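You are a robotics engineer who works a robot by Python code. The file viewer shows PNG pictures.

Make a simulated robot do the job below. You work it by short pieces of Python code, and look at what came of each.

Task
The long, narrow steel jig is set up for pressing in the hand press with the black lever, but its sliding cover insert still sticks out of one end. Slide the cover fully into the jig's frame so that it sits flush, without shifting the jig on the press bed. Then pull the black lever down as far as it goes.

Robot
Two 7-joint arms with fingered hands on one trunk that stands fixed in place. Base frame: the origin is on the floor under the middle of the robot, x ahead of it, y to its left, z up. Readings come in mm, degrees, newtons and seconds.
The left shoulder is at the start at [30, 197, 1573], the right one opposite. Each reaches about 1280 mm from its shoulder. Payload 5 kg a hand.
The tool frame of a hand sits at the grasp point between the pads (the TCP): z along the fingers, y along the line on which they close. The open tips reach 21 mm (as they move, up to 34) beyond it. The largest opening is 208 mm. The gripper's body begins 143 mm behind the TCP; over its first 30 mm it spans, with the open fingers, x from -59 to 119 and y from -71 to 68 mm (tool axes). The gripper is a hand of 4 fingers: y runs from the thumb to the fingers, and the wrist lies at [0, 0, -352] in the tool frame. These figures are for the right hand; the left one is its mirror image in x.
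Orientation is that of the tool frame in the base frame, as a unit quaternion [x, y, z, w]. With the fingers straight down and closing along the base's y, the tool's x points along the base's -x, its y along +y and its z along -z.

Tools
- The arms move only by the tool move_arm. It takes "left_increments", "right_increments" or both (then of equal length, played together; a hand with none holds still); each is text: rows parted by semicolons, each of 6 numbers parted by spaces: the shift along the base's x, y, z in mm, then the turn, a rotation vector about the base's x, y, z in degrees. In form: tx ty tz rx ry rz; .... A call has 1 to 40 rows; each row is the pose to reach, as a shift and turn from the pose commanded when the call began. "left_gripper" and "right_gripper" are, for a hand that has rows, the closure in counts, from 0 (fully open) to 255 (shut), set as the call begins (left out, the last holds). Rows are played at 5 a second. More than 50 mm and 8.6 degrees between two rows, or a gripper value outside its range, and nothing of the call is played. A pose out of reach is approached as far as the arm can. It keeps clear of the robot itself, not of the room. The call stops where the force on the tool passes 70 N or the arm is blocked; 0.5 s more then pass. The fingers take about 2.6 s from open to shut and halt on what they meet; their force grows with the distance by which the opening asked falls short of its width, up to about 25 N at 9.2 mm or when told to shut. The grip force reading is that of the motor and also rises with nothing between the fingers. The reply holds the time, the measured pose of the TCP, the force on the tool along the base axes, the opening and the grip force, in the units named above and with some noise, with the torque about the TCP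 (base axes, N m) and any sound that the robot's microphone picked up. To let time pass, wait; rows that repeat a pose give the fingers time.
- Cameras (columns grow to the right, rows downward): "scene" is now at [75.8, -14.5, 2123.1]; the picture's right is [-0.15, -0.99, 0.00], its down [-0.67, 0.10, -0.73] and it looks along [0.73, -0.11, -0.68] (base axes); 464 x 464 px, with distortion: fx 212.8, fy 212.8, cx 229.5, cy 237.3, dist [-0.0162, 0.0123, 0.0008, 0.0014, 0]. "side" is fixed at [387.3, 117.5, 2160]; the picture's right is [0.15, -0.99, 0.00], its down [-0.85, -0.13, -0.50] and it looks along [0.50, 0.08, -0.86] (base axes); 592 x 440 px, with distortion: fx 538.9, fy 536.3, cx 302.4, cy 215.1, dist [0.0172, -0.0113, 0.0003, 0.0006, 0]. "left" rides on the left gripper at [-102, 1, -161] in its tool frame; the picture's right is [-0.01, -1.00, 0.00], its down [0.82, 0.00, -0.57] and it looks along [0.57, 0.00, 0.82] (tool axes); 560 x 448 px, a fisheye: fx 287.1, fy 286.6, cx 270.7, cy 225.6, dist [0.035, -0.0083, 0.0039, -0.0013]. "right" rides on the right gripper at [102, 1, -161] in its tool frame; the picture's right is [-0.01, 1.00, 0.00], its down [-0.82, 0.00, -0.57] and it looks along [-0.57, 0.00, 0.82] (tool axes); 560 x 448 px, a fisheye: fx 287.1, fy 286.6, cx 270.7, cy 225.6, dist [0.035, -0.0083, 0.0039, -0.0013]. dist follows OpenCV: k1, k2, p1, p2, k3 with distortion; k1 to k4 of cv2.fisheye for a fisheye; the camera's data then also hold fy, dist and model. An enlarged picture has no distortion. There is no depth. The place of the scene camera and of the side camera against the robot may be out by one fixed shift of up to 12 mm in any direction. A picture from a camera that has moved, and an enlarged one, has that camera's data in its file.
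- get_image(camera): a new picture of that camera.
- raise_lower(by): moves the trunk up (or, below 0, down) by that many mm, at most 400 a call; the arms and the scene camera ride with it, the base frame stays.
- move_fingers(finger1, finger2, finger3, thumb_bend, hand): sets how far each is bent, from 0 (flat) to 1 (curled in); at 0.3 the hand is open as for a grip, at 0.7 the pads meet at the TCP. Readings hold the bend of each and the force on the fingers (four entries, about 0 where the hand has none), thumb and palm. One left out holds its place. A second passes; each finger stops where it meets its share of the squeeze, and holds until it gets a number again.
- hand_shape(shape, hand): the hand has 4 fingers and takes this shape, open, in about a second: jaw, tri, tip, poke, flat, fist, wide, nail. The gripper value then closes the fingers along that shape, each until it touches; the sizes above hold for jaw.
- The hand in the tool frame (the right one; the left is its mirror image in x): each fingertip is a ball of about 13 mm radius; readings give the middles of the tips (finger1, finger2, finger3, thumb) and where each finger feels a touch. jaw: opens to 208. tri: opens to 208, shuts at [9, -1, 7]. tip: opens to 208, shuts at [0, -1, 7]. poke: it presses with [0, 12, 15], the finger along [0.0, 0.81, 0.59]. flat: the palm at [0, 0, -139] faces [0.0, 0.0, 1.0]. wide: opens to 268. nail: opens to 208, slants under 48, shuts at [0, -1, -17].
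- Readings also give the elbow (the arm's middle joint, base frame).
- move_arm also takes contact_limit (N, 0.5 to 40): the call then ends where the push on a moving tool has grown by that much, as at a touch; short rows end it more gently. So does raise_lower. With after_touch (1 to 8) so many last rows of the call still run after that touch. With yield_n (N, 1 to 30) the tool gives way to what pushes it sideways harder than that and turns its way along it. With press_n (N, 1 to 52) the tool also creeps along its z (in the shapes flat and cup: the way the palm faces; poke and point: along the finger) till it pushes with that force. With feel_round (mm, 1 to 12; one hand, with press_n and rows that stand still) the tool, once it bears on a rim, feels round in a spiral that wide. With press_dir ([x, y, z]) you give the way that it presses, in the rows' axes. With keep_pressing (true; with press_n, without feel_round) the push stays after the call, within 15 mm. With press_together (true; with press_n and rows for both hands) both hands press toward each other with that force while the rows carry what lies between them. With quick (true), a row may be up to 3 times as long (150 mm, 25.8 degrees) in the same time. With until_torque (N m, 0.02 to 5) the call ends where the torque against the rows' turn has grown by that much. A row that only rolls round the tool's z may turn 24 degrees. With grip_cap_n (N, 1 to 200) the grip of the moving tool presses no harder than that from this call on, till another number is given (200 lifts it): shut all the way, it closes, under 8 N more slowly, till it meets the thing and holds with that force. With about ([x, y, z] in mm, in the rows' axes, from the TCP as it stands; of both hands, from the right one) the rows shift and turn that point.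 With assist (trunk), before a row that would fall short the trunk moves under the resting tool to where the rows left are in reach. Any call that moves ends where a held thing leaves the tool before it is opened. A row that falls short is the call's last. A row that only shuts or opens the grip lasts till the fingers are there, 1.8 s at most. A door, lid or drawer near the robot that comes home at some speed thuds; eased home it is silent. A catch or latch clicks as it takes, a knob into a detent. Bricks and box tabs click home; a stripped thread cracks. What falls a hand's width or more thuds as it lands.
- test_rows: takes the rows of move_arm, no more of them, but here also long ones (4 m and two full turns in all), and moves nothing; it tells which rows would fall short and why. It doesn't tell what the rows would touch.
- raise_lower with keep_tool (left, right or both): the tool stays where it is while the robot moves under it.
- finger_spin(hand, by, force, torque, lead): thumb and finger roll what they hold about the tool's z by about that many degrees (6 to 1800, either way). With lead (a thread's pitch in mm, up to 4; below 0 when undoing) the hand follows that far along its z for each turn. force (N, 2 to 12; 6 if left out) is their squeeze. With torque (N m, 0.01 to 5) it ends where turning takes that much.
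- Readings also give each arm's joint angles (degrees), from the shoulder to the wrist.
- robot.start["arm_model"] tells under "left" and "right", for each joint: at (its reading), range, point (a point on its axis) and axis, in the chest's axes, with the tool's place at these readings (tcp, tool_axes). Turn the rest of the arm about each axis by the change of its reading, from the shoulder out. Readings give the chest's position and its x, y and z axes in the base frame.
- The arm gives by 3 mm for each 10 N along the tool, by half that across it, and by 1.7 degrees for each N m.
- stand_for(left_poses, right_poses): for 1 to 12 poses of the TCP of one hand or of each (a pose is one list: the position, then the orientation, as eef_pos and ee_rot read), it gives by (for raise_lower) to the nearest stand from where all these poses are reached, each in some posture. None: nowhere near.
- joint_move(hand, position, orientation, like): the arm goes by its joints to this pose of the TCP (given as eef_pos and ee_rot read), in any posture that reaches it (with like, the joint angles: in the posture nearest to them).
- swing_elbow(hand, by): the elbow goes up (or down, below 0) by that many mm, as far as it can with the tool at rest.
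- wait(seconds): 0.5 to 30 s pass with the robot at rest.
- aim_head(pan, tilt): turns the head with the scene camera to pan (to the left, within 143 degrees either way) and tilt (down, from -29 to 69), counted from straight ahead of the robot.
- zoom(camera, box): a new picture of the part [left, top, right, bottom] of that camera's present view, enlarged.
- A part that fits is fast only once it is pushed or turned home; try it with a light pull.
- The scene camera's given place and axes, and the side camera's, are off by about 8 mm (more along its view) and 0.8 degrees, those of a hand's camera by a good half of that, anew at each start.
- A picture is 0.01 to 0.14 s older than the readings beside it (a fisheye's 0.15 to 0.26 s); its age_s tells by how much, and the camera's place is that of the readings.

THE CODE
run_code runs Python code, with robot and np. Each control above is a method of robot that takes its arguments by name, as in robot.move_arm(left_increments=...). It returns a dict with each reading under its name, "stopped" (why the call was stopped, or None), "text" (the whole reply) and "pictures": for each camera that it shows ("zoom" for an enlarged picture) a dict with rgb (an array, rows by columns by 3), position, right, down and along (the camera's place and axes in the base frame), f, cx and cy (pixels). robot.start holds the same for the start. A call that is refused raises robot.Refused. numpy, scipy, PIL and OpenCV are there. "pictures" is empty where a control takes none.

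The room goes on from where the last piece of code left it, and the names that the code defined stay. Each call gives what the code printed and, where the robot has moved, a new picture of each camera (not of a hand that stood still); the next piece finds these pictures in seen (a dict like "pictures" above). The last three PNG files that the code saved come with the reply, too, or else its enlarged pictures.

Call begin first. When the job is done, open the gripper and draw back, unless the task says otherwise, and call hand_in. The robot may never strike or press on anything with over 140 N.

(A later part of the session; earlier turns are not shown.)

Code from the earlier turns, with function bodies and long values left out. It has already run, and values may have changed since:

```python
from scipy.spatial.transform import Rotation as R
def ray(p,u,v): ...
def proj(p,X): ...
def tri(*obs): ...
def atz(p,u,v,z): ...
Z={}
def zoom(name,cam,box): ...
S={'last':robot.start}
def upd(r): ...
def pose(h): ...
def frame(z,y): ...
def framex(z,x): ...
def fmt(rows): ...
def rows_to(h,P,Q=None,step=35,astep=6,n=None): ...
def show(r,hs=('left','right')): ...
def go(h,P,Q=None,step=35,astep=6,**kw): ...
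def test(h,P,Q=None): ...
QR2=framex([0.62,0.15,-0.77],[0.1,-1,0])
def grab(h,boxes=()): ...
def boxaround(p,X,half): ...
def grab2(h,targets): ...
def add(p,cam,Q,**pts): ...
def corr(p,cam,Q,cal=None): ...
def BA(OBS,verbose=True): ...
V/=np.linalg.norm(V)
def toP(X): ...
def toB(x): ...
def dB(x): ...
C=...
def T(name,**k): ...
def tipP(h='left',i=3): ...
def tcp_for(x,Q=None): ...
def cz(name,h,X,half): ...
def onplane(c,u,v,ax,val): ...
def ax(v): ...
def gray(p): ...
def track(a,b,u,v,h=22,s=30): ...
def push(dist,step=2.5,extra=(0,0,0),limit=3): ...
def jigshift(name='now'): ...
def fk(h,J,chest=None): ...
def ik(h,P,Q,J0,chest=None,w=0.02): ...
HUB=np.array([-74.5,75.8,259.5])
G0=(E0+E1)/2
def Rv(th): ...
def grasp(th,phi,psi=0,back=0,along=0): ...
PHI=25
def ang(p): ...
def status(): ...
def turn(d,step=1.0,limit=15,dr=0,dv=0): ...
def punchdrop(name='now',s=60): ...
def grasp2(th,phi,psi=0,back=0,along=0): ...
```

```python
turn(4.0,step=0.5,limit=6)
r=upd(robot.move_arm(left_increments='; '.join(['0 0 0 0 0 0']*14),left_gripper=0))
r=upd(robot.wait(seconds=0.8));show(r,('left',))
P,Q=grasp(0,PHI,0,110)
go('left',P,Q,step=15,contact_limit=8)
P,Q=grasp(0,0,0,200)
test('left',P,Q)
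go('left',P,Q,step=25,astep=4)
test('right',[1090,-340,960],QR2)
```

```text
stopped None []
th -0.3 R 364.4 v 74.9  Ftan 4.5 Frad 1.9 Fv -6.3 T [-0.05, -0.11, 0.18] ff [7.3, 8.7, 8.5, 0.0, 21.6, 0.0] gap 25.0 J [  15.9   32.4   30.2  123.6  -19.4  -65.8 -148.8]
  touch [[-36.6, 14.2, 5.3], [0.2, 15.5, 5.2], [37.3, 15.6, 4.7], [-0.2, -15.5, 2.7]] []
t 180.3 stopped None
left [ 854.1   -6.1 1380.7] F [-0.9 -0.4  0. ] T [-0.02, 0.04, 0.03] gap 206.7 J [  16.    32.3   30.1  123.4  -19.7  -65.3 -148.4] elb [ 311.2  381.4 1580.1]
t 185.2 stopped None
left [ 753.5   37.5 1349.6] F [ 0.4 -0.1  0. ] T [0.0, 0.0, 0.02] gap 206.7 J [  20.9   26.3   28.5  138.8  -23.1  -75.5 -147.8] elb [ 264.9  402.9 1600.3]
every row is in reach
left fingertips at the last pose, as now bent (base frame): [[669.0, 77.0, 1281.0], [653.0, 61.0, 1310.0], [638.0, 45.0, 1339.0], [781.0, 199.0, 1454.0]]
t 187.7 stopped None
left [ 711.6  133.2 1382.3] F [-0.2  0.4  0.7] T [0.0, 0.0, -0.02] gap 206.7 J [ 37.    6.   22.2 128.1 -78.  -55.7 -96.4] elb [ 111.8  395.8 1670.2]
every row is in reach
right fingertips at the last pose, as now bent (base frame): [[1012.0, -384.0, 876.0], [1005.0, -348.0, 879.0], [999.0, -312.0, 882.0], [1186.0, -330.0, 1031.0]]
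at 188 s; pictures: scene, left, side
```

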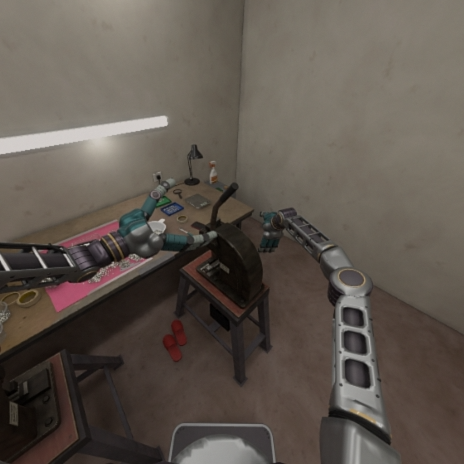

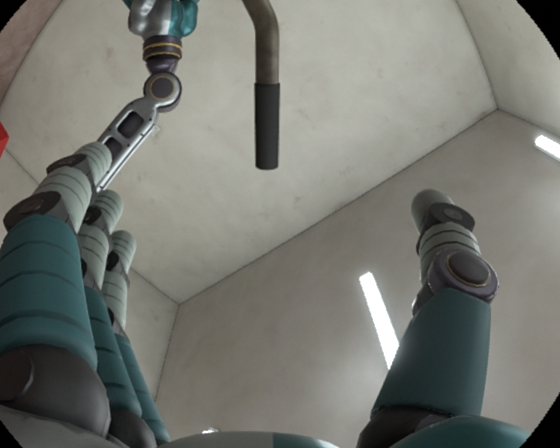

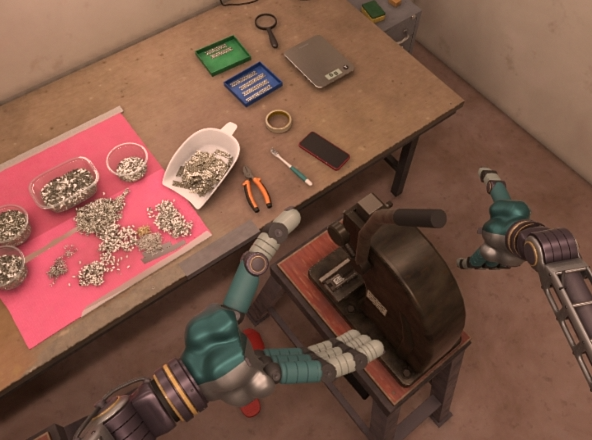

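```python
rows=[np.r_[0,0,0,V*7.5*k] for k in range(1,25)]
print(robot.test_rows(left_increments=fmt(rows))['text'])
r=upd(robot.move_arm(left_increments=fmt(rows)));show(r,('left',))
go('right',[1100,-340,950],QR2)
cz('ref2','right',[0,-30,25],40)
PHI=-8
P,Q=grasp2(0,PHI,0,100)
test('left',P,Q)
go('left',P,Q,step=20,astep=3)
```

```text
every row is in reach
left fingertips at the last pose, as now bent (base frame): [[767.0, 179.0, 1481.0], [781.0, 196.0, 1452.0], [798.0, 212.0, 1423.0], [650.0, 62.0, 1309.0]]
t 192.9 stopped None
left [ 711.3  133.3 1382. ] F [-0.5 -0.3  0.4] T [0.02, 0.01, 0.03] gap 206.7 J [ 42.1   5.8  27.8 128.7 -77.2 -54.4  83.4] elb [ 106.8  399.7 1670. ]
t 194.1 stopped None
right [1105.6 -316.8  951.7] F [-0.3  0.1 -0.2] T [0.0, 0.01, -0.02] gap 207.8 J [  33.4   77.9   69.8   49.9  -88.1   48.  -172.4] elb [ 444.5 -437.5 1244.6]
every row is in reach
left fingertips at the last pose, as now bent (base frame): [[858.0, 105.0, 1487.0], [872.0, 122.0, 1457.0], [889.0, 137.0, 1428.0], [718.0, 13.0, 1316.0]]
t 197.0 stopped None
left [ 793.    74.1 1387.4] F [ 0.9 -0.1  0.8] T [0.0, -0.03, -0.07] gap 206.7 J [ 33.4  16.   29.4 113.  -90.4 -43.6  96.9] elb [ 184.7  419.  1638.9]
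at 197 s; pictures: scene, right, left, side, 311_zoom.png
```

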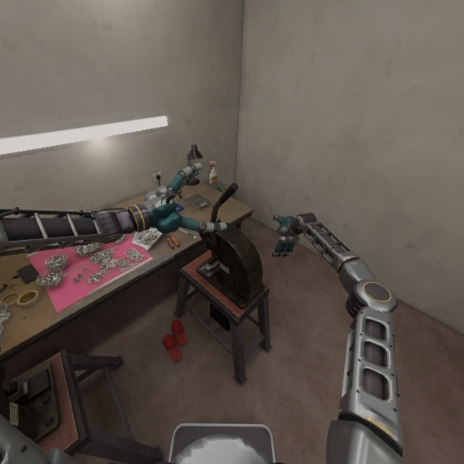

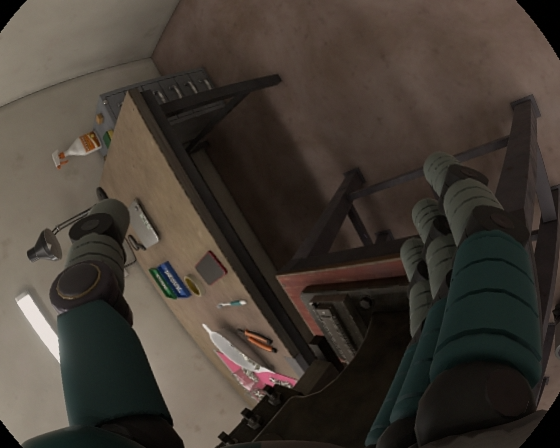

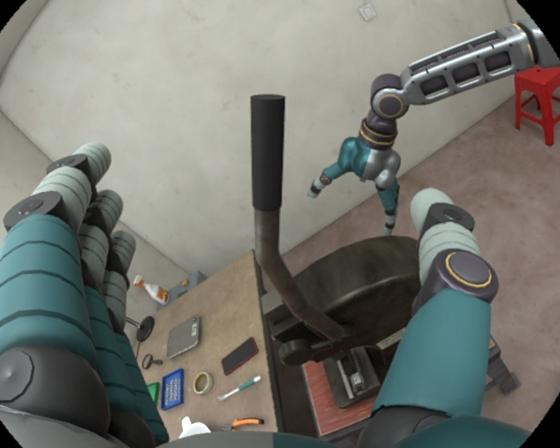

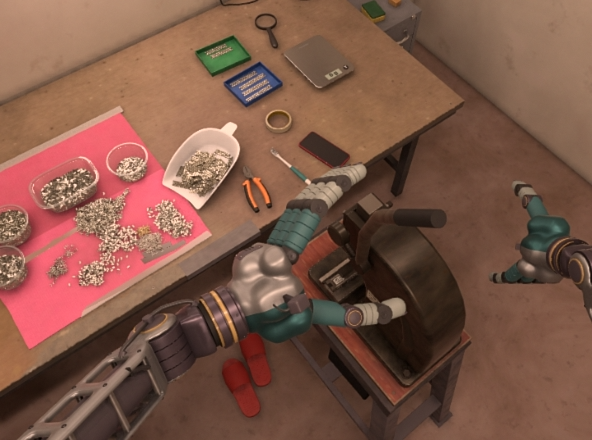

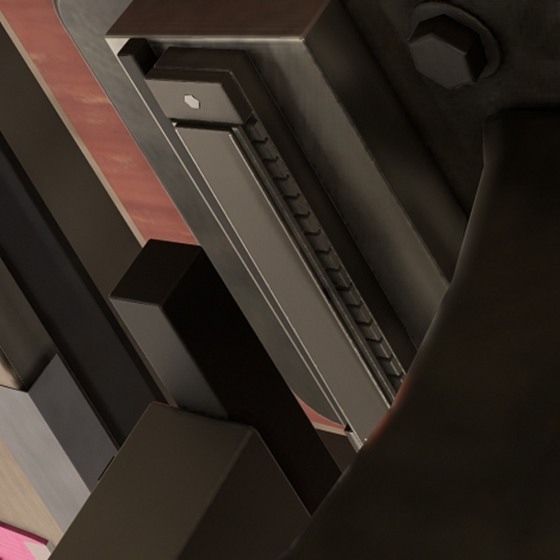

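```python
r=upd(robot.wait(seconds=0.6))
P,Q=grasp2(0,PHI,0,3)
go('left',P,Q,step=12,contact_limit=6)
r=upd(robot.wait(seconds=0.8))
go('left',P,Q,step=3)
r=upd(robot.wait(seconds=0.6))
p,q=pose('left');print('bar in tool',q.inv().apply(toB(G0)-p))
r=upd(robot.move_arm(left_increments='; '.join(['0 0 0 0 0 0']*14),left_gripper=255))
r=upd(robot.wait(seconds=1))
P_GR=toP(pose('left')[0]);status()
p=P_GR
print(robot.test_rows(left_increments=fmt([np.r_[dB(Rv(a).apply(p-HUB)-(p-HUB)),V*a] for a in np.arange(-3,-79,-3.)]))['text'])
```

```text
t 202.1 stopped None
left [ 852.1   -3.3 1379.7] F [-0.6 -0.2  0.3] T [0.01, 0.02, 0.01] gap 206.7 J [ 26.4  25.1  32.5 106.4 -85.8 -34.1  91.9] elb [ 251.2  416.7 1602.5]
t 203.4 stopped None
left [ 853.1   -1.1 1381.6] F [-0.2 -1.3  0.4] T [-0.02, -0.02, 0.03] gap 206.7 J [ 26.4  24.8  32.5 106.6 -85.2 -33.7  91.7] elb [ 246.8  418.9 1607.2]
bar in tool [ 0.1 -0.6  3.7]
th 0.0 R 363.9 v 77.9  Ftan 1.2 Frad 0.5 Fv -1.9 T [-0.03, -0.03, 0.07] ff [7.7, 9.6, 7.5, 0.0, 24.3, 0.0] gap 25.9 J [ 26.4  24.8  32.5 106.6 -84.8 -33.6  91.3]
  touch [[-37.0, 13.5, 6.0], [0.9, 14.2, 5.6], [36.9, 14.1, 5.7], [0.5, -17.1, 3.6]] []
every row is in reach
left fingertips at the last pose, as now bent (base frame): [[643.0, -237.0, 1018.0], [667.0, -213.0, 1034.0], [689.0, -189.0, 1050.0], [675.0, -190.0, 987.0]]
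at 213 s; pictures: scene, left, side
```

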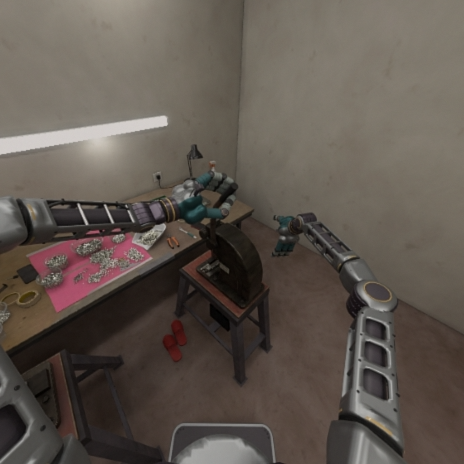

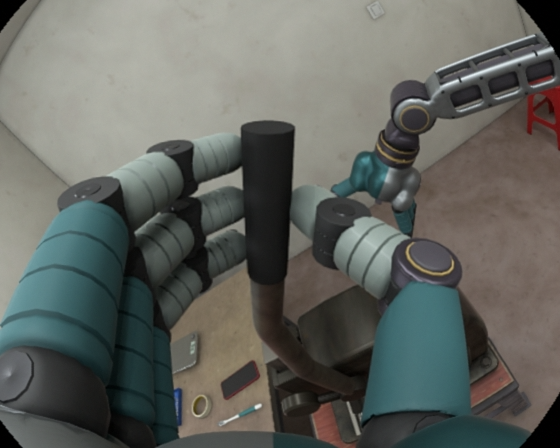

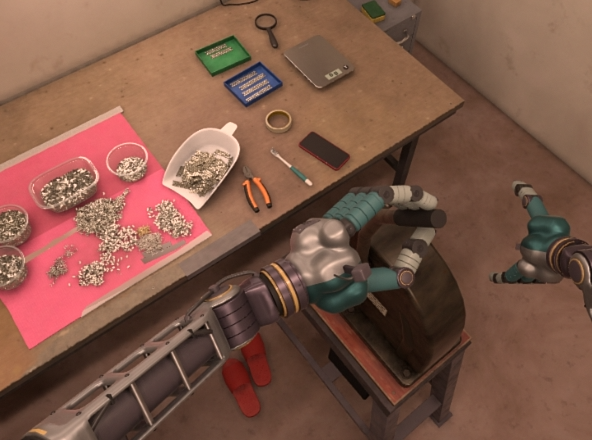

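```python
def punchdrop(name='now',s=110):
    d,m=track(Z['ref2'],Z[name],164,302,h=18,s=s);b,_=track(Z['ref2'],Z[name],303,40,h=18,s=15)
    d=d-b
    X=onplane('ref2',164,302,2,71);uv0=proj(C['ref2'],toB(X))[0]
    ds=np.arange(-5,40,0.05);uv=proj(C['ref2'],[toB(X-[0,0,k]) for k in ds])-uv0
    e=np.linalg.norm(uv-d,axis=1)
    a,ma=track(Z['ref2'],Z[name],192,100,h=13,s=20);a=a-b
    print('punch drop',round(ds[e.argmin()],2),'px err',round(e.min(),1),'match',round(m,2),'jig since',np.round(onplane('ref2',192+a[0],100+a[1],2,16.5)-onplane('ref2',192,100,2,16.5),2).tolist());return ds[e.argmin()]
dr=dv=0
for k in range(3):
    st,(th,ft,fr,fv)=turn(-15,step=0.75,limit=15,dr=dr,dv=dv)
    cz('now','right',[0,-30,25],40);punchdrop()
    dr=np.clip(fr*0.15,-2,2) if abs(fr)>4 else 0
    dv=np.clip(fv*0.2,-2,2) if abs(fv)>6 else 0
    if st: break
```

```text
stopped None []
th -14.8 R 362.5 v 78.1  Ftan 4.8 Frad -2.7 Fv -2.1 T [-0.04, -0.07, 0.06] ff [7.8, 9.5, 7.9, 0.0, 23.1, 0.0] gap 25.3 J [ 20.7  21.9  31.  118.8 -61.6 -32.8  55. ]
  touch [[-37.0, 14.2, 5.4], [-0.1, 13.6, 7.4], [36.8, 14.4, 5.3], [-0.5, -17.8, 4.7]] []
punch drop 6.5 px err 0.1 match 1.0 jig since [0.17, 0.09, 0.0]
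stopped None []
th -29.6 R 360.9 v 77.4  Ftan 5.1 Frad -4.9 Fv -4.9 T [0.09, -0.09, 0.1] ff [7.4, 9.8, 7.7, 0.0, 22.6, 0.1] gap 24.4 J [ 10.   23.2  24.  128.4 -40.8 -38.9  20.7]
  touch [[-36.6, 12.4, 5.9], [0.2, 12.8, 8.0], [36.9, 14.5, 7.2], [-0.7, -17.5, 4.9]] []
punch drop 13.4 px err 0.3 match 1.0 jig since [0.13, 0.06, 0.0]
stopped None []
th -44.4 R 359.7 v 77.7  Ftan 4.4 Frad -7.7 Fv -3.3 T [0.02, 0.01, 0.06] ff [7.7, 9.5, 7.4, 0.0, 23.3, 0.0] gap 24.2 J [ -0.1  30.1  16.8 134.9 -26.9 -50.9  -8. ]
  touch [[-37.1, 12.7, 5.9], [-0.3, 12.7, 7.3], [37.0, 13.3, 7.1], [-0.1, -17.3, 5.2]] []
punch drop 20.2 px err 0.0 match 1.0 jig since [-0.01, -0.18, 0.0]
at 230 s; pictures: scene, left, side, 328_zoom.png, 333_zoom.png, 338_zoom.png
```

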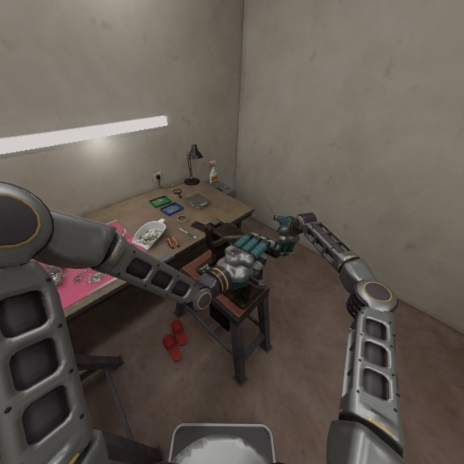

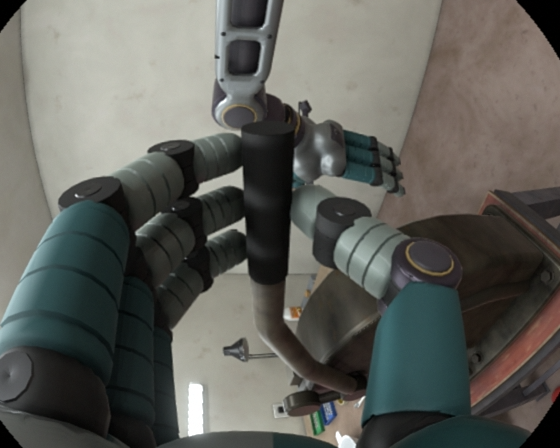

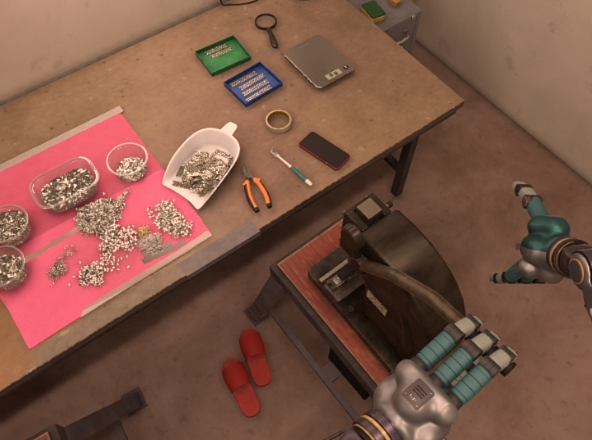

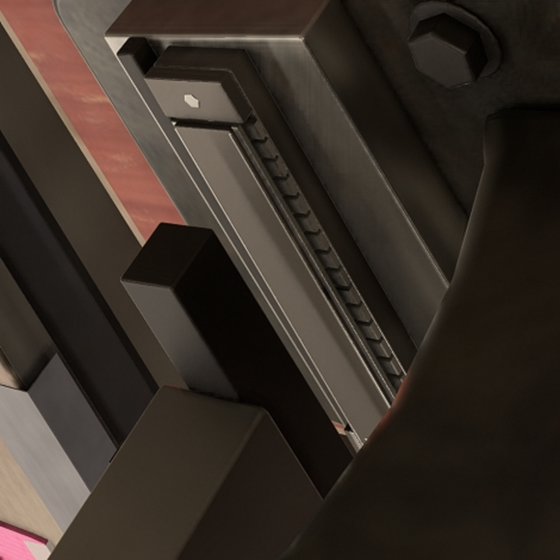

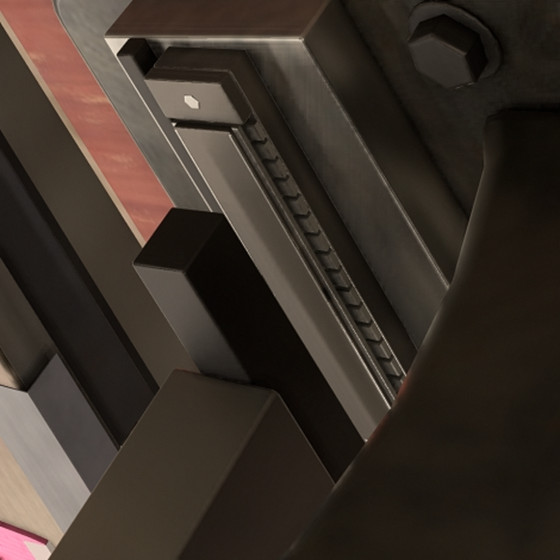

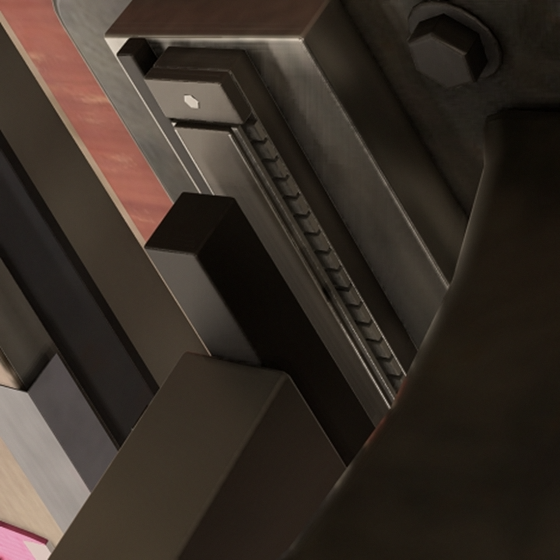

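```python
dr=-2.5
for d in(-10,-5,-4,-4,-4):
    st,(th,ft,fr,fv)=turn(d,step=0.4,limit=12,dr=dr)
    cz('now','right',[0,-30,25],40);punchdrop()
    dr=np.clip(fr*0.2,-2,2) if abs(fr)>4 else 0
    if st or ft>15: break
```

```text
stopped None []
th -54.3 R 358.1 v 77.5  Ftan 4.2 Frad -8.4 Fv -5.7 T [0.03, 0.04, 0.1] ff [8.1, 9.6, 7.3, 0.1, 23.3, 0.0] gap 24.2 J [ -4.8  37.5  12.6 136.9 -22.9 -60.7 -22.9]
  touch [[-36.5, 12.5, 6.6], [-0.1, 12.5, 6.9], [37.3, 12.7, 7.5], [-0.3, -17.1, 5.8]] []
punch drop 24.7 px err 0.5 match 0.99 jig since [0.1, -0.26, 0.0]
stopped None []
th -59.3 R 358.1 v 77.0  Ftan 4.3 Frad -6.3 Fv -5.1 T [0.01, 0.0, 0.06] ff [7.9, 9.4, 8.1, 0.0, 22.7, 0.1] gap 24.1 J [ -6.7  41.8  10.5 137.2 -21.7 -65.5 -29.6]
  touch [[-37.8, 12.9, 6.0], [0.4, 13.4, 6.8], [37.0, 12.6, 6.6], [-0.2, -16.5, 4.7]] []
punch drop 26.75 px err 0.0 match 0.99 jig since [0.21, -0.09, 0.0]
stopped None []
th -63.4 R 356.2 v 77.5  Ftan 4.0 Frad -6.5 Fv -5.4 T [0.0, -0.01, 0.09] ff [8.1, 9.4, 7.8, 0.1, 22.7, 0.0] gap 24.2 J [ -7.9  45.3   8.8 137.  -21.7 -69.3 -34.4]
  touch [[-37.2, 12.9, 6.4], [0.6, 12.7, 6.3], [37.1, 13.5, 7.6], [0.2, -16.6, 4.6]] []
punch drop 28.5 px err 0.2 match 1.0 jig since [0.18, -0.14, 0.0]
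stopped None []
th -67.1 R 356.0 v 77.7  Ftan 5.1 Frad -3.6 Fv -5.4 T [0.0, 0.03, 0.02] ff [8.3, 9.8, 8.6, 0.0, 22.1, 0.0] gap 24.4 J [ -8.9  48.8   7.2 136.4 -21.6 -72.7 -38.7]
  touch [[-36.8, 14.1, 7.0], [-0.8, 12.8, 7.3], [37.2, 13.3, 7.3], [-0.3, -17.1, 4.4]] []
punch drop 30.25 px err 0.1 match 0.99 jig since [0.18, -0.13, 0.0]
stopped stopped in row 10 (left hand): the force on the tool changed by as much as was asked; the commanded pose now lies on the row's line, as far along as the tool got ['heard: thud']
th -68.8 R 356.3 v 77.3  Ftan 6.7 Frad -0.2 Fv 0.2 T [-0.2, 0.14, -0.06] ff [9.5, 10.7, 8.2, 0.0, 22.8, 0.1] gap 24.5 J [ -9.3  51.1   6.  135.8 -22.5 -75.2 -41.2]
  touch [[-36.3, 14.9, 7.1], [0.7, 15.2, 7.2], [37.2, 13.8, 6.6], [0.5, -16.0, 4.5]] []
punch drop 31.0 px err 0.7 match 0.99 jig since [0.2, -0.23, 0.0]
at 253 s; pictures: scene, left, side, 354_zoom.png, 359_zoom.png, 364_zoom.png
```

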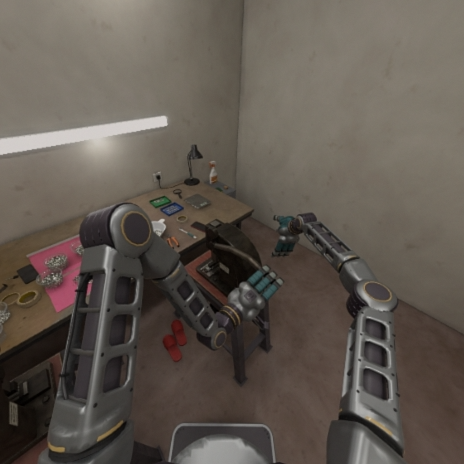

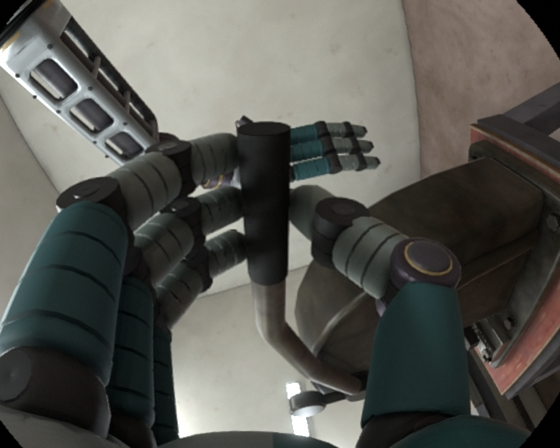

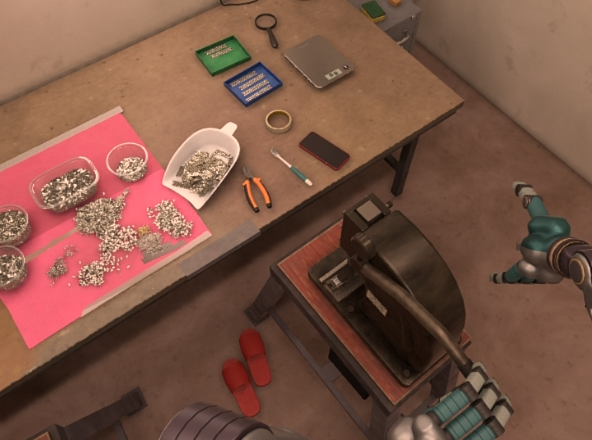

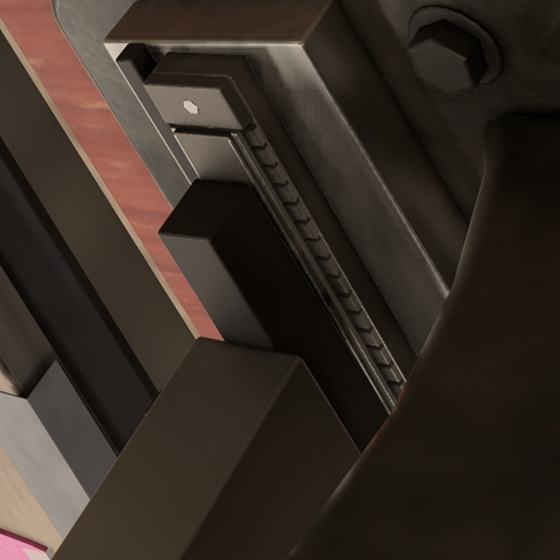

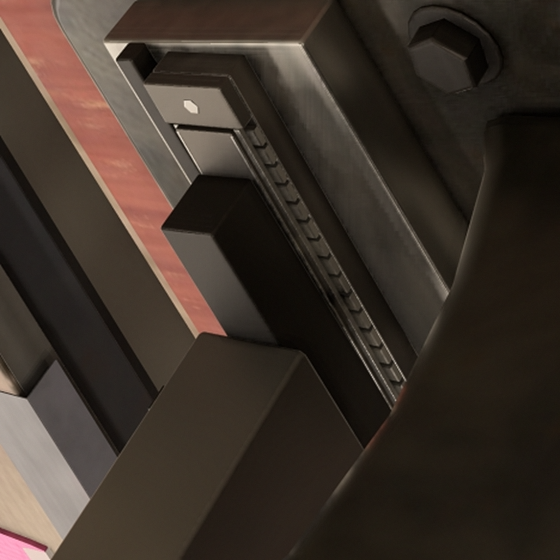

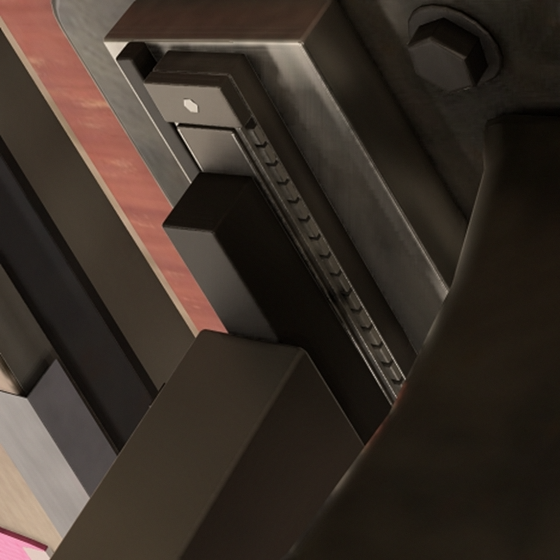

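```python
for d in(-0.6,-0.6,-0.6,-0.5):
    st,(th,ft,fr,fv)=turn(d,step=0.15,limit=25)
    cz('now','right',[0,-30,25],40);punchdrop()
    if st or ft>24: break
cz('nows','side',[0,60,20],30)
```

```text
stopped None []
th -69.2 R 355.9 v 77.1  Ftan 9.8 Frad -0.5 Fv 2.6 T [-0.29, 0.19, -0.05] ff [10.7, 10.9, 7.9, 0.0, 22.2, 0.0] gap 24.5 J [ -9.4  51.4   5.8 135.6 -22.7 -75.6 -41.7]
  touch [[-36.8, 15.9, 7.0], [-0.2, 14.9, 7.1], [37.3, 13.8, 6.3], [-0.3, -16.1, 4.2]] []
punch drop 30.95 px err 0.2 match 0.99 jig since [0.39, -0.1, 0.0]
stopped None []
th -69.6 R 355.2 v 77.6  Ftan 16.3 Frad -1.3 Fv 0.1 T [-0.36, 0.15, -0.04] ff [11.5, 11.5, 9.1, 0.0, 19.3, 0.0] gap 24.8 J [ -9.3  52.2   5.5 135.4 -23.3 -76.6 -42.2]
  touch [[-37.1, 17.6, 6.7], [-0.1, 15.9, 7.0], [37.4, 14.0, 6.0], [0.3, -15.1, 4.2]] []
punch drop 31.35 px err 0.6 match 0.99 jig since [-0.0, -0.36, 0.0]
stopped None []
th -69.9 R 355.5 v 77.3  Ftan 20.3 Frad -4.0 Fv 0.9 T [-0.43, 0.08, -0.04] ff [12.2, 12.2, 9.6, 0.0, 18.7, 0.0] gap 25.1 J [ -9.5  52.5   5.4 135.3 -23.  -76.8 -42.8]
  touch [[-37.6, 18.6, 7.3], [-0.4, 15.8, 7.1], [35.7, 15.1, 5.7], [1.2, -14.3, 4.2]] []
punch drop 31.2 px err 0.1 match 0.99 jig since [0.06, -0.12, 0.0]
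stopped None []
th -70.2 R 355.0 v 76.2  Ftan 22.4 Frad -2.3 Fv 2.3 T [-0.42, 0.08, -0.02] ff [12.9, 12.5, 10.0, 0.0, 18.3, 0.0] gap 25.0 J [ -9.7  52.8   5.3 135.2 -22.8 -77.2 -43.3]
  touch [[-37.8, 19.4, 6.0], [-0.2, 17.2, 6.7], [36.0, 15.4, 5.7], [0.3, -14.0, 4.0]] []
punch drop 31.35 px err 0.2 match 0.99 jig since [-0.08, -0.36, 0.0]
at 263 s; pictures: scene, left, side, 380_zoom.png, 385_zoom.png, 388_zoom.png
```

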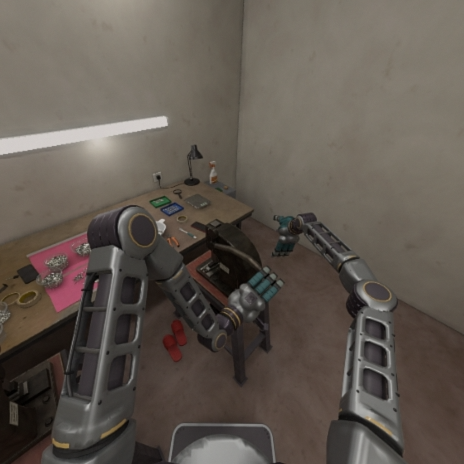

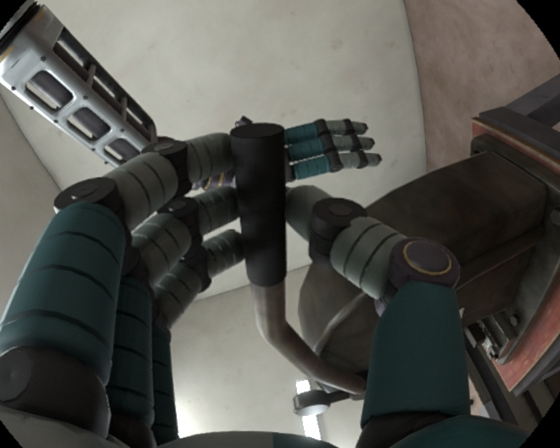

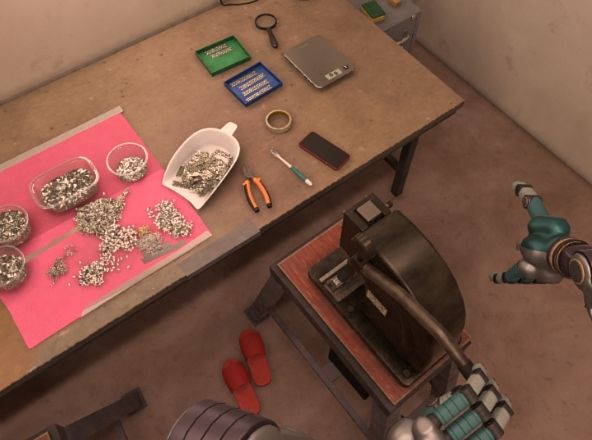

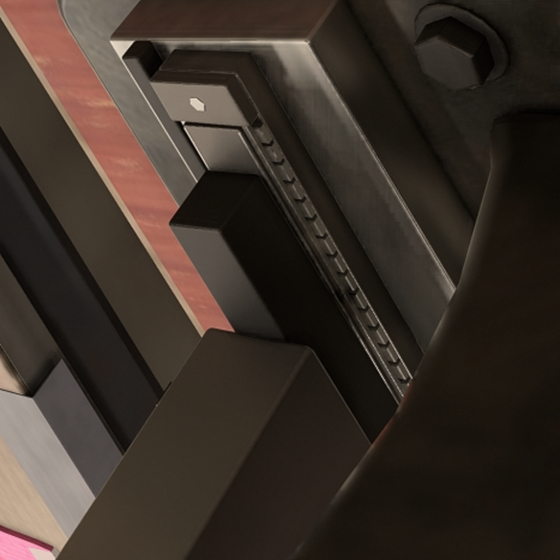

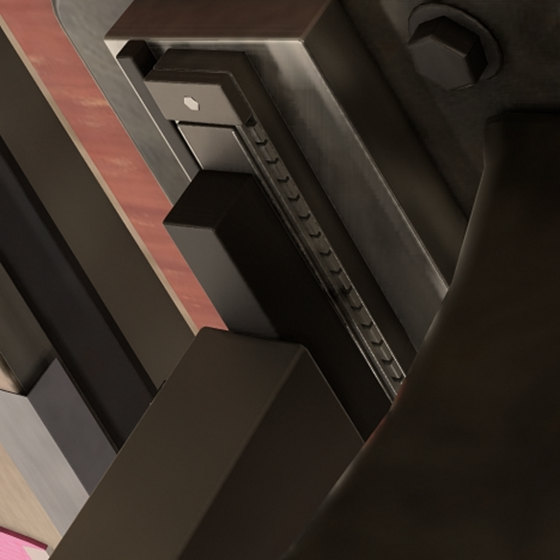

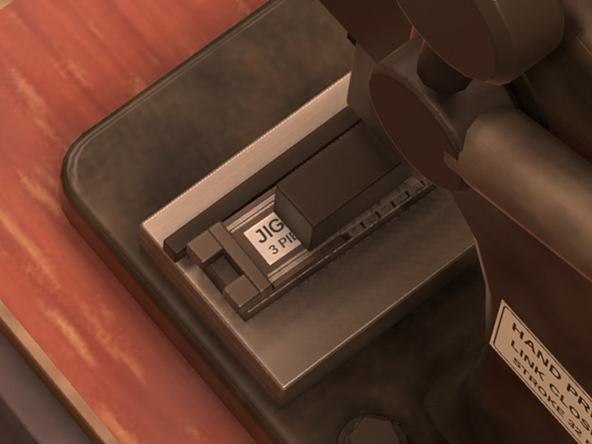

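```python
upd(robot.wait(seconds=1.5))
for d in(1.2,0.8,0.8,0.8):
    st,(th,ft,fr,fv)=turn(d,step=0.2,limit=30)
    cz('now','right',[0,-30,25],40);punchdrop()
    if ft<1: break
```

```text
stopped None []
th -69.7 R 356.0 v 76.8  Ftan 13.5 Frad -1.4 Fv 0.5 T [-0.21, -0.01, 0.02] ff [10.5, 11.2, 9.4, 0.1, 20.7, 0.1] gap 25.4 J [ -9.5  52.3   5.6 135.4 -22.7 -76.8 -42.6]
  touch [[-36.8, 17.6, 6.2], [0.0, 16.9, 7.4], [36.1, 14.6, 5.9], [0.8, -13.0, 4.4]] []
punch drop 31.2 px err 0.6 match 0.99 jig since [0.11, -0.25, 0.0]
stopped None []
th -69.3 R 355.1 v 77.5  Ftan 6.2 Frad -0.5 Fv -1.0 T [-0.12, -0.06, -0.04] ff [9.2, 9.9, 8.2, 0.0, 22.7, 0.0] gap 25.3 J [ -9.4  51.6   5.9 135.7 -22.4 -76.  -42. ]
  touch [[-37.1, 16.7, 6.9], [-0.2, 16.5, 6.6], [37.4, 15.1, 6.4], [0.4, -14.0, 4.2]] []
punch drop 30.9 px err 0.1 match 0.99 jig since [0.23, -0.13, 0.0]
stopped None []
th -68.5 R 355.1 v 77.3  Ftan 4.9 Frad 0.2 Fv -3.1 T [-0.08, -0.08, -0.04] ff [9.1, 9.8, 8.1, 0.0, 22.7, 0.1] gap 25.0 J [ -9.3  50.9   6.2 135.9 -22.3 -75.3 -41.2]
  touch [[-37.1, 17.5, 6.8], [0.2, 16.2, 7.5], [37.2, 15.1, 5.3], [-0.6, -15.3, 4.5]] []
punch drop 30.9 px err 0.4 match 0.99 jig since [-0.08, -0.15, 0.0]
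stopped None []
th -67.7 R 355.5 v 76.3  Ftan 4.4 Frad 0.3 Fv -3.0 T [-0.11, -0.05, -0.02] ff [9.3, 9.7, 7.9, 0.0, 22.8, 0.1] gap 24.9 J [ -9.2  50.    6.5 136.1 -22.2 -74.4 -40.4]
  touch [[-36.9, 16.4, 7.4], [-0.3, 15.7, 7.3], [37.2, 15.4, 5.8], [0.0, -14.7, 4.1]] []
punch drop 30.6 px err 0.3 match 0.99 jig since [-0.03, -0.14, 0.0]
at 276 s; pictures: scene, left, side, 400_zoom.png, 405_zoom.png, 410_zoom.png
```

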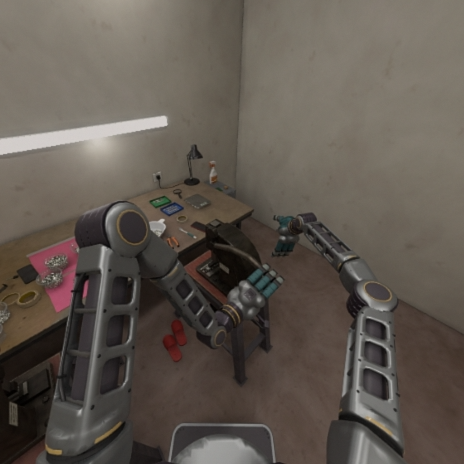

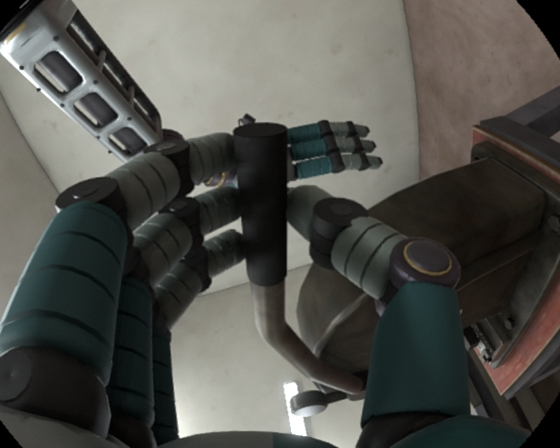

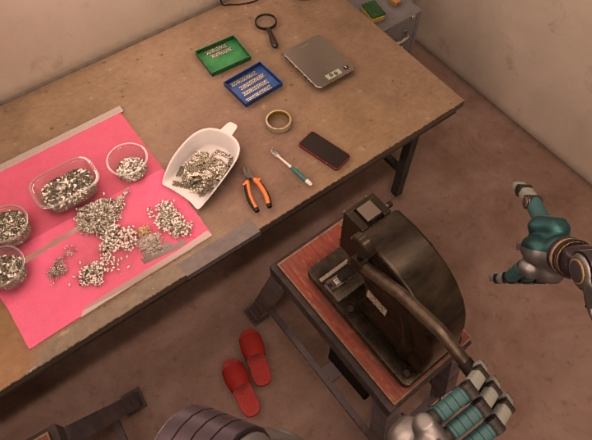

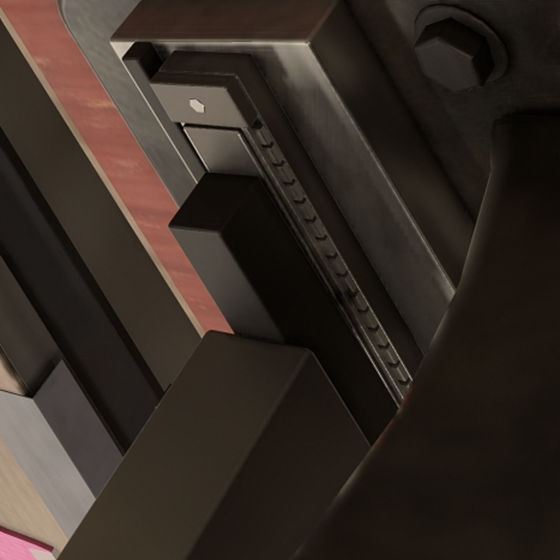

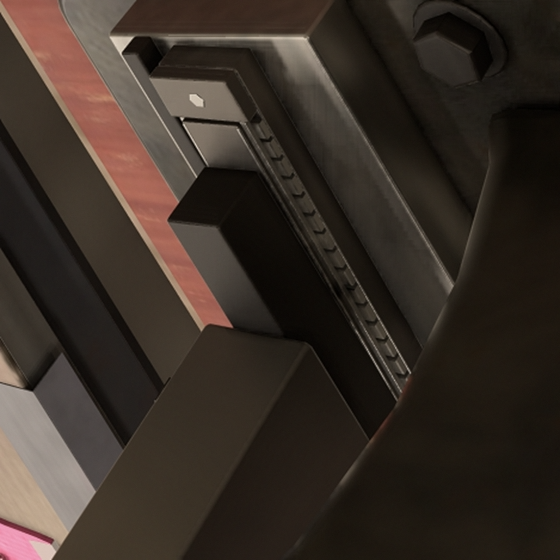

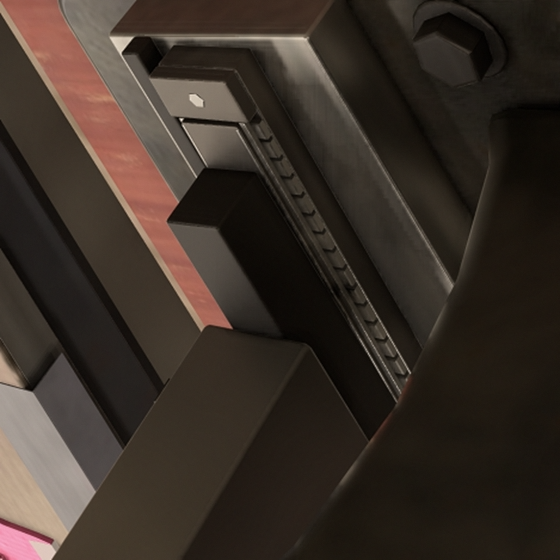

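```python
for d,dr in((14,0.7),(14,1.8),(14,2),(14,2),(8,1)):
    st,(th,ft,fr,fv)=turn(d,step=0.75,limit=15,dr=dr)
    if st: break
cz('now','right',[0,-30,25],40);punchdrop()
```

```text
stopped None []
th -54.0 R 357.3 v 76.7  Ftan 3.5 Frad 3.1 Fv -0.9 T [-0.07, -0.02, 0.01] ff [9.9, 9.7, 8.3, 0.0, 23.3, 0.0] gap 25.4 J [ -4.7  37.9  12.2 136.6 -23.5 -61.5 -23.5]
  touch [[-37.2, 17.8, 6.1], [-0.3, 15.6, 6.3], [37.2, 14.1, 6.8], [0.6, -15.0, 3.6]] []
stopped None []
th -40.0 R 359.3 v 76.0  Ftan 3.5 Frad 4.4 Fv -4.3 T [-0.03, -0.06, 0.07] ff [9.8, 9.3, 8.5, 0.0, 22.9, 0.0] gap 26.2 J [  2.4  28.2  18.2 133.2 -30.4 -48.6  -1.5]
  touch [[-36.8, 16.8, 6.5], [0.1, 15.5, 5.7], [36.9, 15.4, 6.2], [-0.3, -15.1, 2.7]] []
stopped None []
th -25.6 R 359.9 v 76.4  Ftan 3.6 Frad 3.1 Fv 1.1 T [-0.16, 0.0, 0.06] ff [10.1, 9.0, 8.0, 0.0, 24.1, 0.1] gap 26.4 J [ 12.   22.9  25.  126.3 -44.  -38.3  25.9]
  touch [[-37.4, 16.8, 6.6], [0.8, 15.6, 5.9], [37.1, 15.5, 6.4], [0.3, -15.0, 3.3]] []
stopped None []
th -11.5 R 363.4 v 76.5  Ftan 3.4 Frad 5.0 Fv -2.0 T [-0.15, 0.1, 0.1] ff [10.5, 9.2, 7.9, 0.0, 23.3, 0.0] gap 26.5 J [ 22.   22.6  31.4 116.7 -64.7 -33.2  59.1]
  touch [[-36.3, 16.7, 6.1], [-0.9, 15.9, 5.7], [36.9, 15.2, 5.8], [-0.4, -15.3, 3.4]] []
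stopped None []
th -3.8 R 363.6 v 76.8  Ftan 3.8 Frad 4.2 Fv -1.6 T [-0.06, 0.07, 0.04] ff [10.0, 9.3, 8.0, 0.1, 22.0, 0.0] gap 26.4 J [ 25.3  23.9  32.7 110.5 -76.3 -32.8  77.9]
  touch [[-36.7, 17.2, 6.1], [-0.6, 15.8, 6.1], [37.4, 15.4, 5.3], [-0.1, -13.5, 3.3]] []
punch drop 1.0 px err 0.1 match 1.0 jig since [0.26, 0.06, 0.0]
at 300 s; pictures: scene, left, side, 424_zoom.png
```

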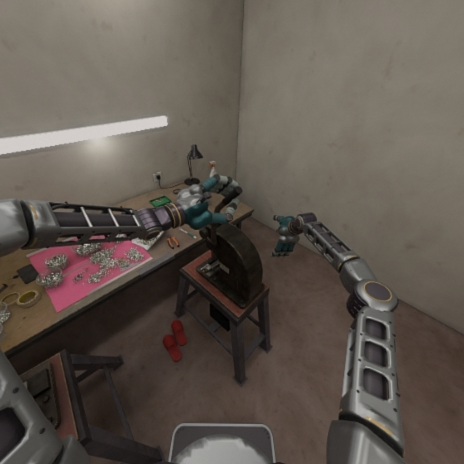

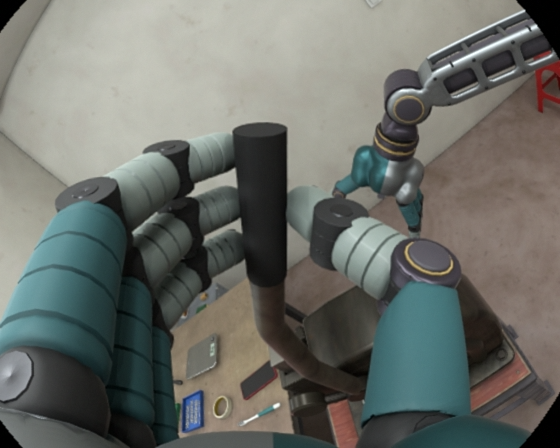

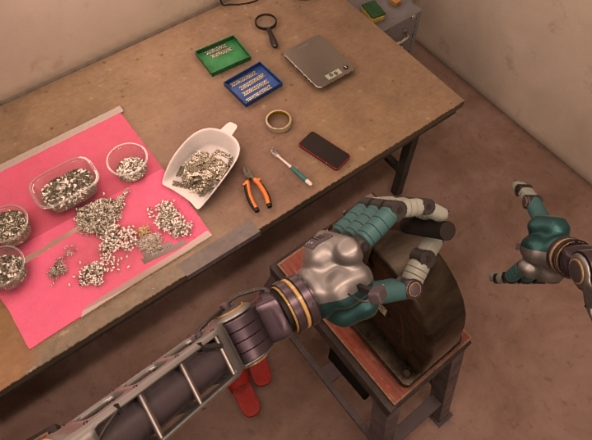

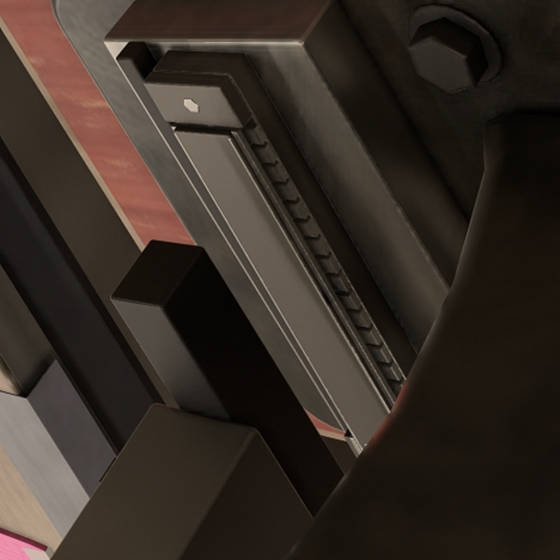

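```python
turn(3.3,step=0.3,limit=5,dr=0.5)
r=upd(robot.move_arm(left_increments='; '.join(['0 0 0 0 0 0']*14),left_gripper=0));print([l for l in r['text'].split('\n') if 'heard' in l])
r=upd(robot.wait(seconds=0.8));show(r,('left',))
P,Q=grasp2(0,PHI,0,120)
go('left',P,Q,step=15,contact_limit=8)
P,Q=grasp2(0,PHI,0,260)
go('left',P,Q,step=25)
cz('now','right',[0,-30,25],40);punchdrop()
cz('nowz','right',[0,-75,15],14)
cz('nows','side',[0,70,15],25)
go('right',[1000,-400,1100],framex([0.62,0.0,-0.77],[-0.4,-1,0]))
r=upd(robot.wait(seconds=1));show(r)
```

```text
stopped None []
th -0.6 R 363.5 v 75.7  Ftan 3.4 Frad 4.1 Fv -2.4 T [-0.14, 0.08, 0.07] ff [9.8, 9.0, 8.1, 0.1, 21.7, 0.1] gap 26.1 J [ 26.   24.6  32.5 107.7 -81.2 -33.2  85.8]
  touch [[-37.1, 16.8, 6.3], [-0.4, 15.3, 6.3], [36.9, 15.4, 6.4], [0.1, -15.1, 3.5]] []
[]
t 310.5 stopped None
left [ 852.9   -6.  1380.1] F [-1.   0.5  0.1] T [-0.01, -0.03, 0.0] gap 207.3 J [ 26.   24.5  32.5 107.8 -81.3 -33.2  86. ] elb [ 247.4  416.9 1608. ]
t 315.8 stopped None
left [ 778.8   88.9 1387.3] F [ 0.2  0.5 -0.4] T [0.01, 0.0, 0.0] gap 207.3 J [ 34.9  14.3  28.7 114.2 -91.3 -45.8  97. ] elb [ 166.3  419.  1642. ]
t 317.4 stopped None
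left [ 689.   194.4 1407.1] F [0.9 0.5 0.1] T [0.02, 0.01, 0.0] gap 207.3 J [ 44.    3.1  21.5 118.9 -98.5 -62.3 102.9] elb [  90.5  392.6 1675.2]
punch drop -0.65 px err 0.2 match 1.0 jig since [0.37, 0.2, 0.0]
t 320.8 stopped None
right [1001.1 -403.2 1099.1] F [ 0.2 -0.1 -0.4] T [0.02, 0.04, 0.05] gap 207.8 J [  45.9   58.6   70.2   74.8  -90.2   53.2 -134.5] elb [ 352.2 -530.2 1371.8]
t 321.8 stopped None
left [ 688.3  193.9 1408. ] F [ 0.   0.1 -0.3] T [0.02, 0.0, -0.05] gap 207.3 J [ 45.1   3.3  22.6 118.8 -98.6 -62.4 102.9] elb [  88.2  393.3 1677.1]
right [1001.4 -403.3 1098.7] F [-0.1 -0.8  0.4] T [-0.02, 0.03, 0.0] gap 207.8 J [  45.7   58.6   70.2   74.7  -90.    53.5 -134.7] elb [ 350.3 -532.1 1370.5]
at 322 s; pictures: scene, right, left, side, 434_zoom.png, 437_zoom.png, 440_zoom.png
```

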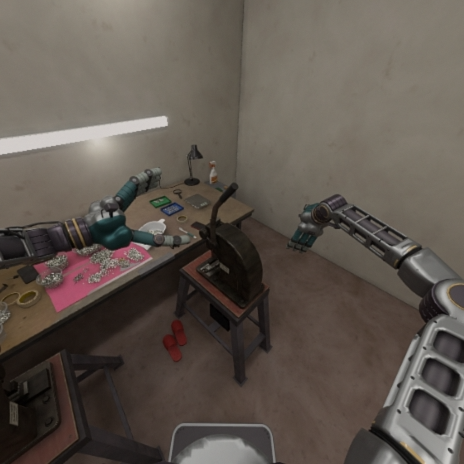

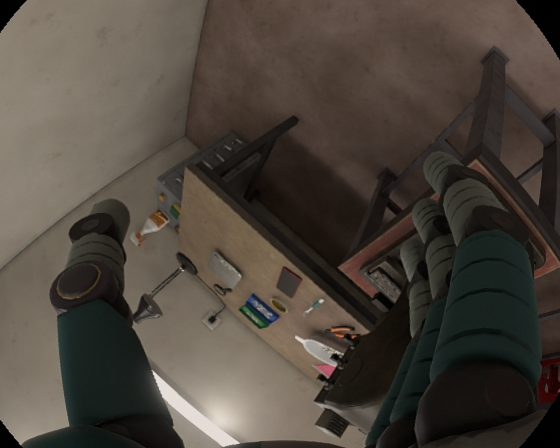

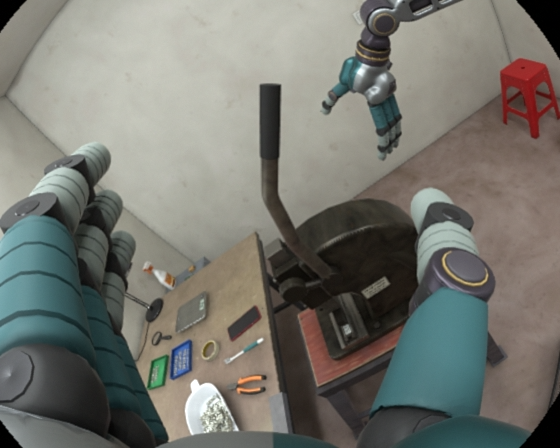

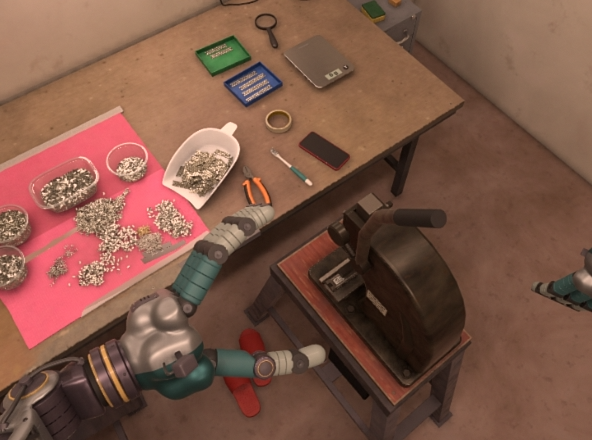

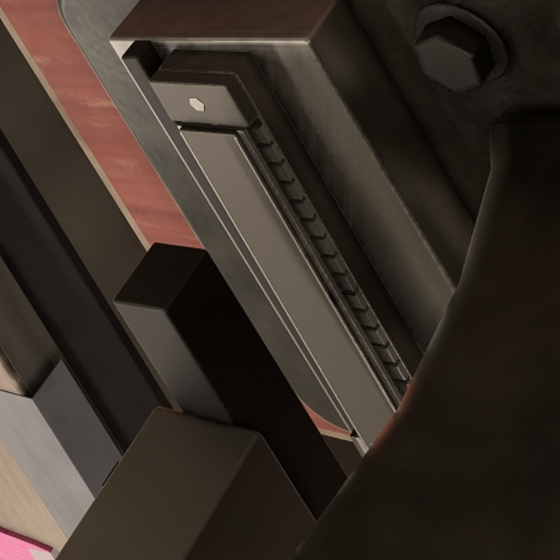

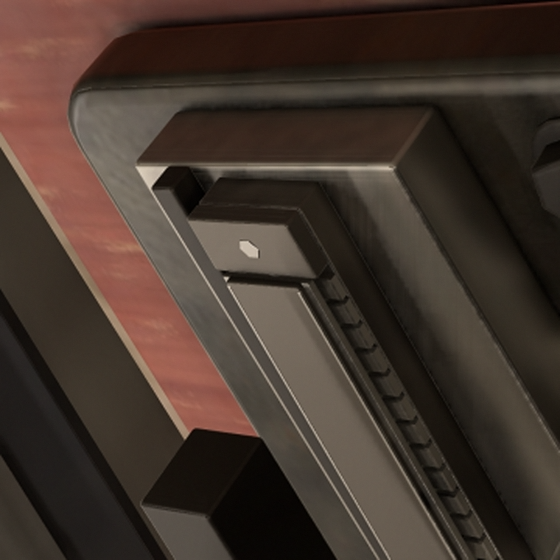

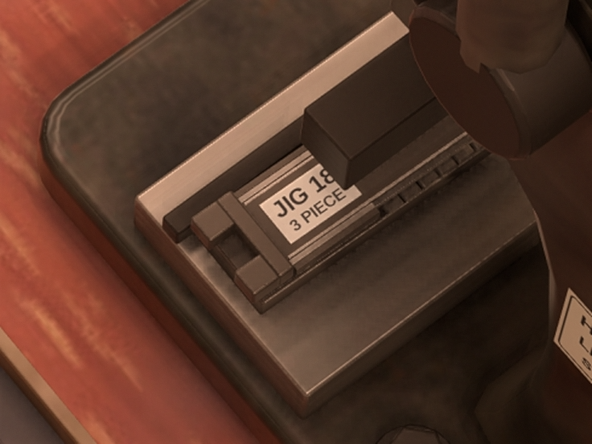

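Request:
hand_in()

```text
Handed in.
```

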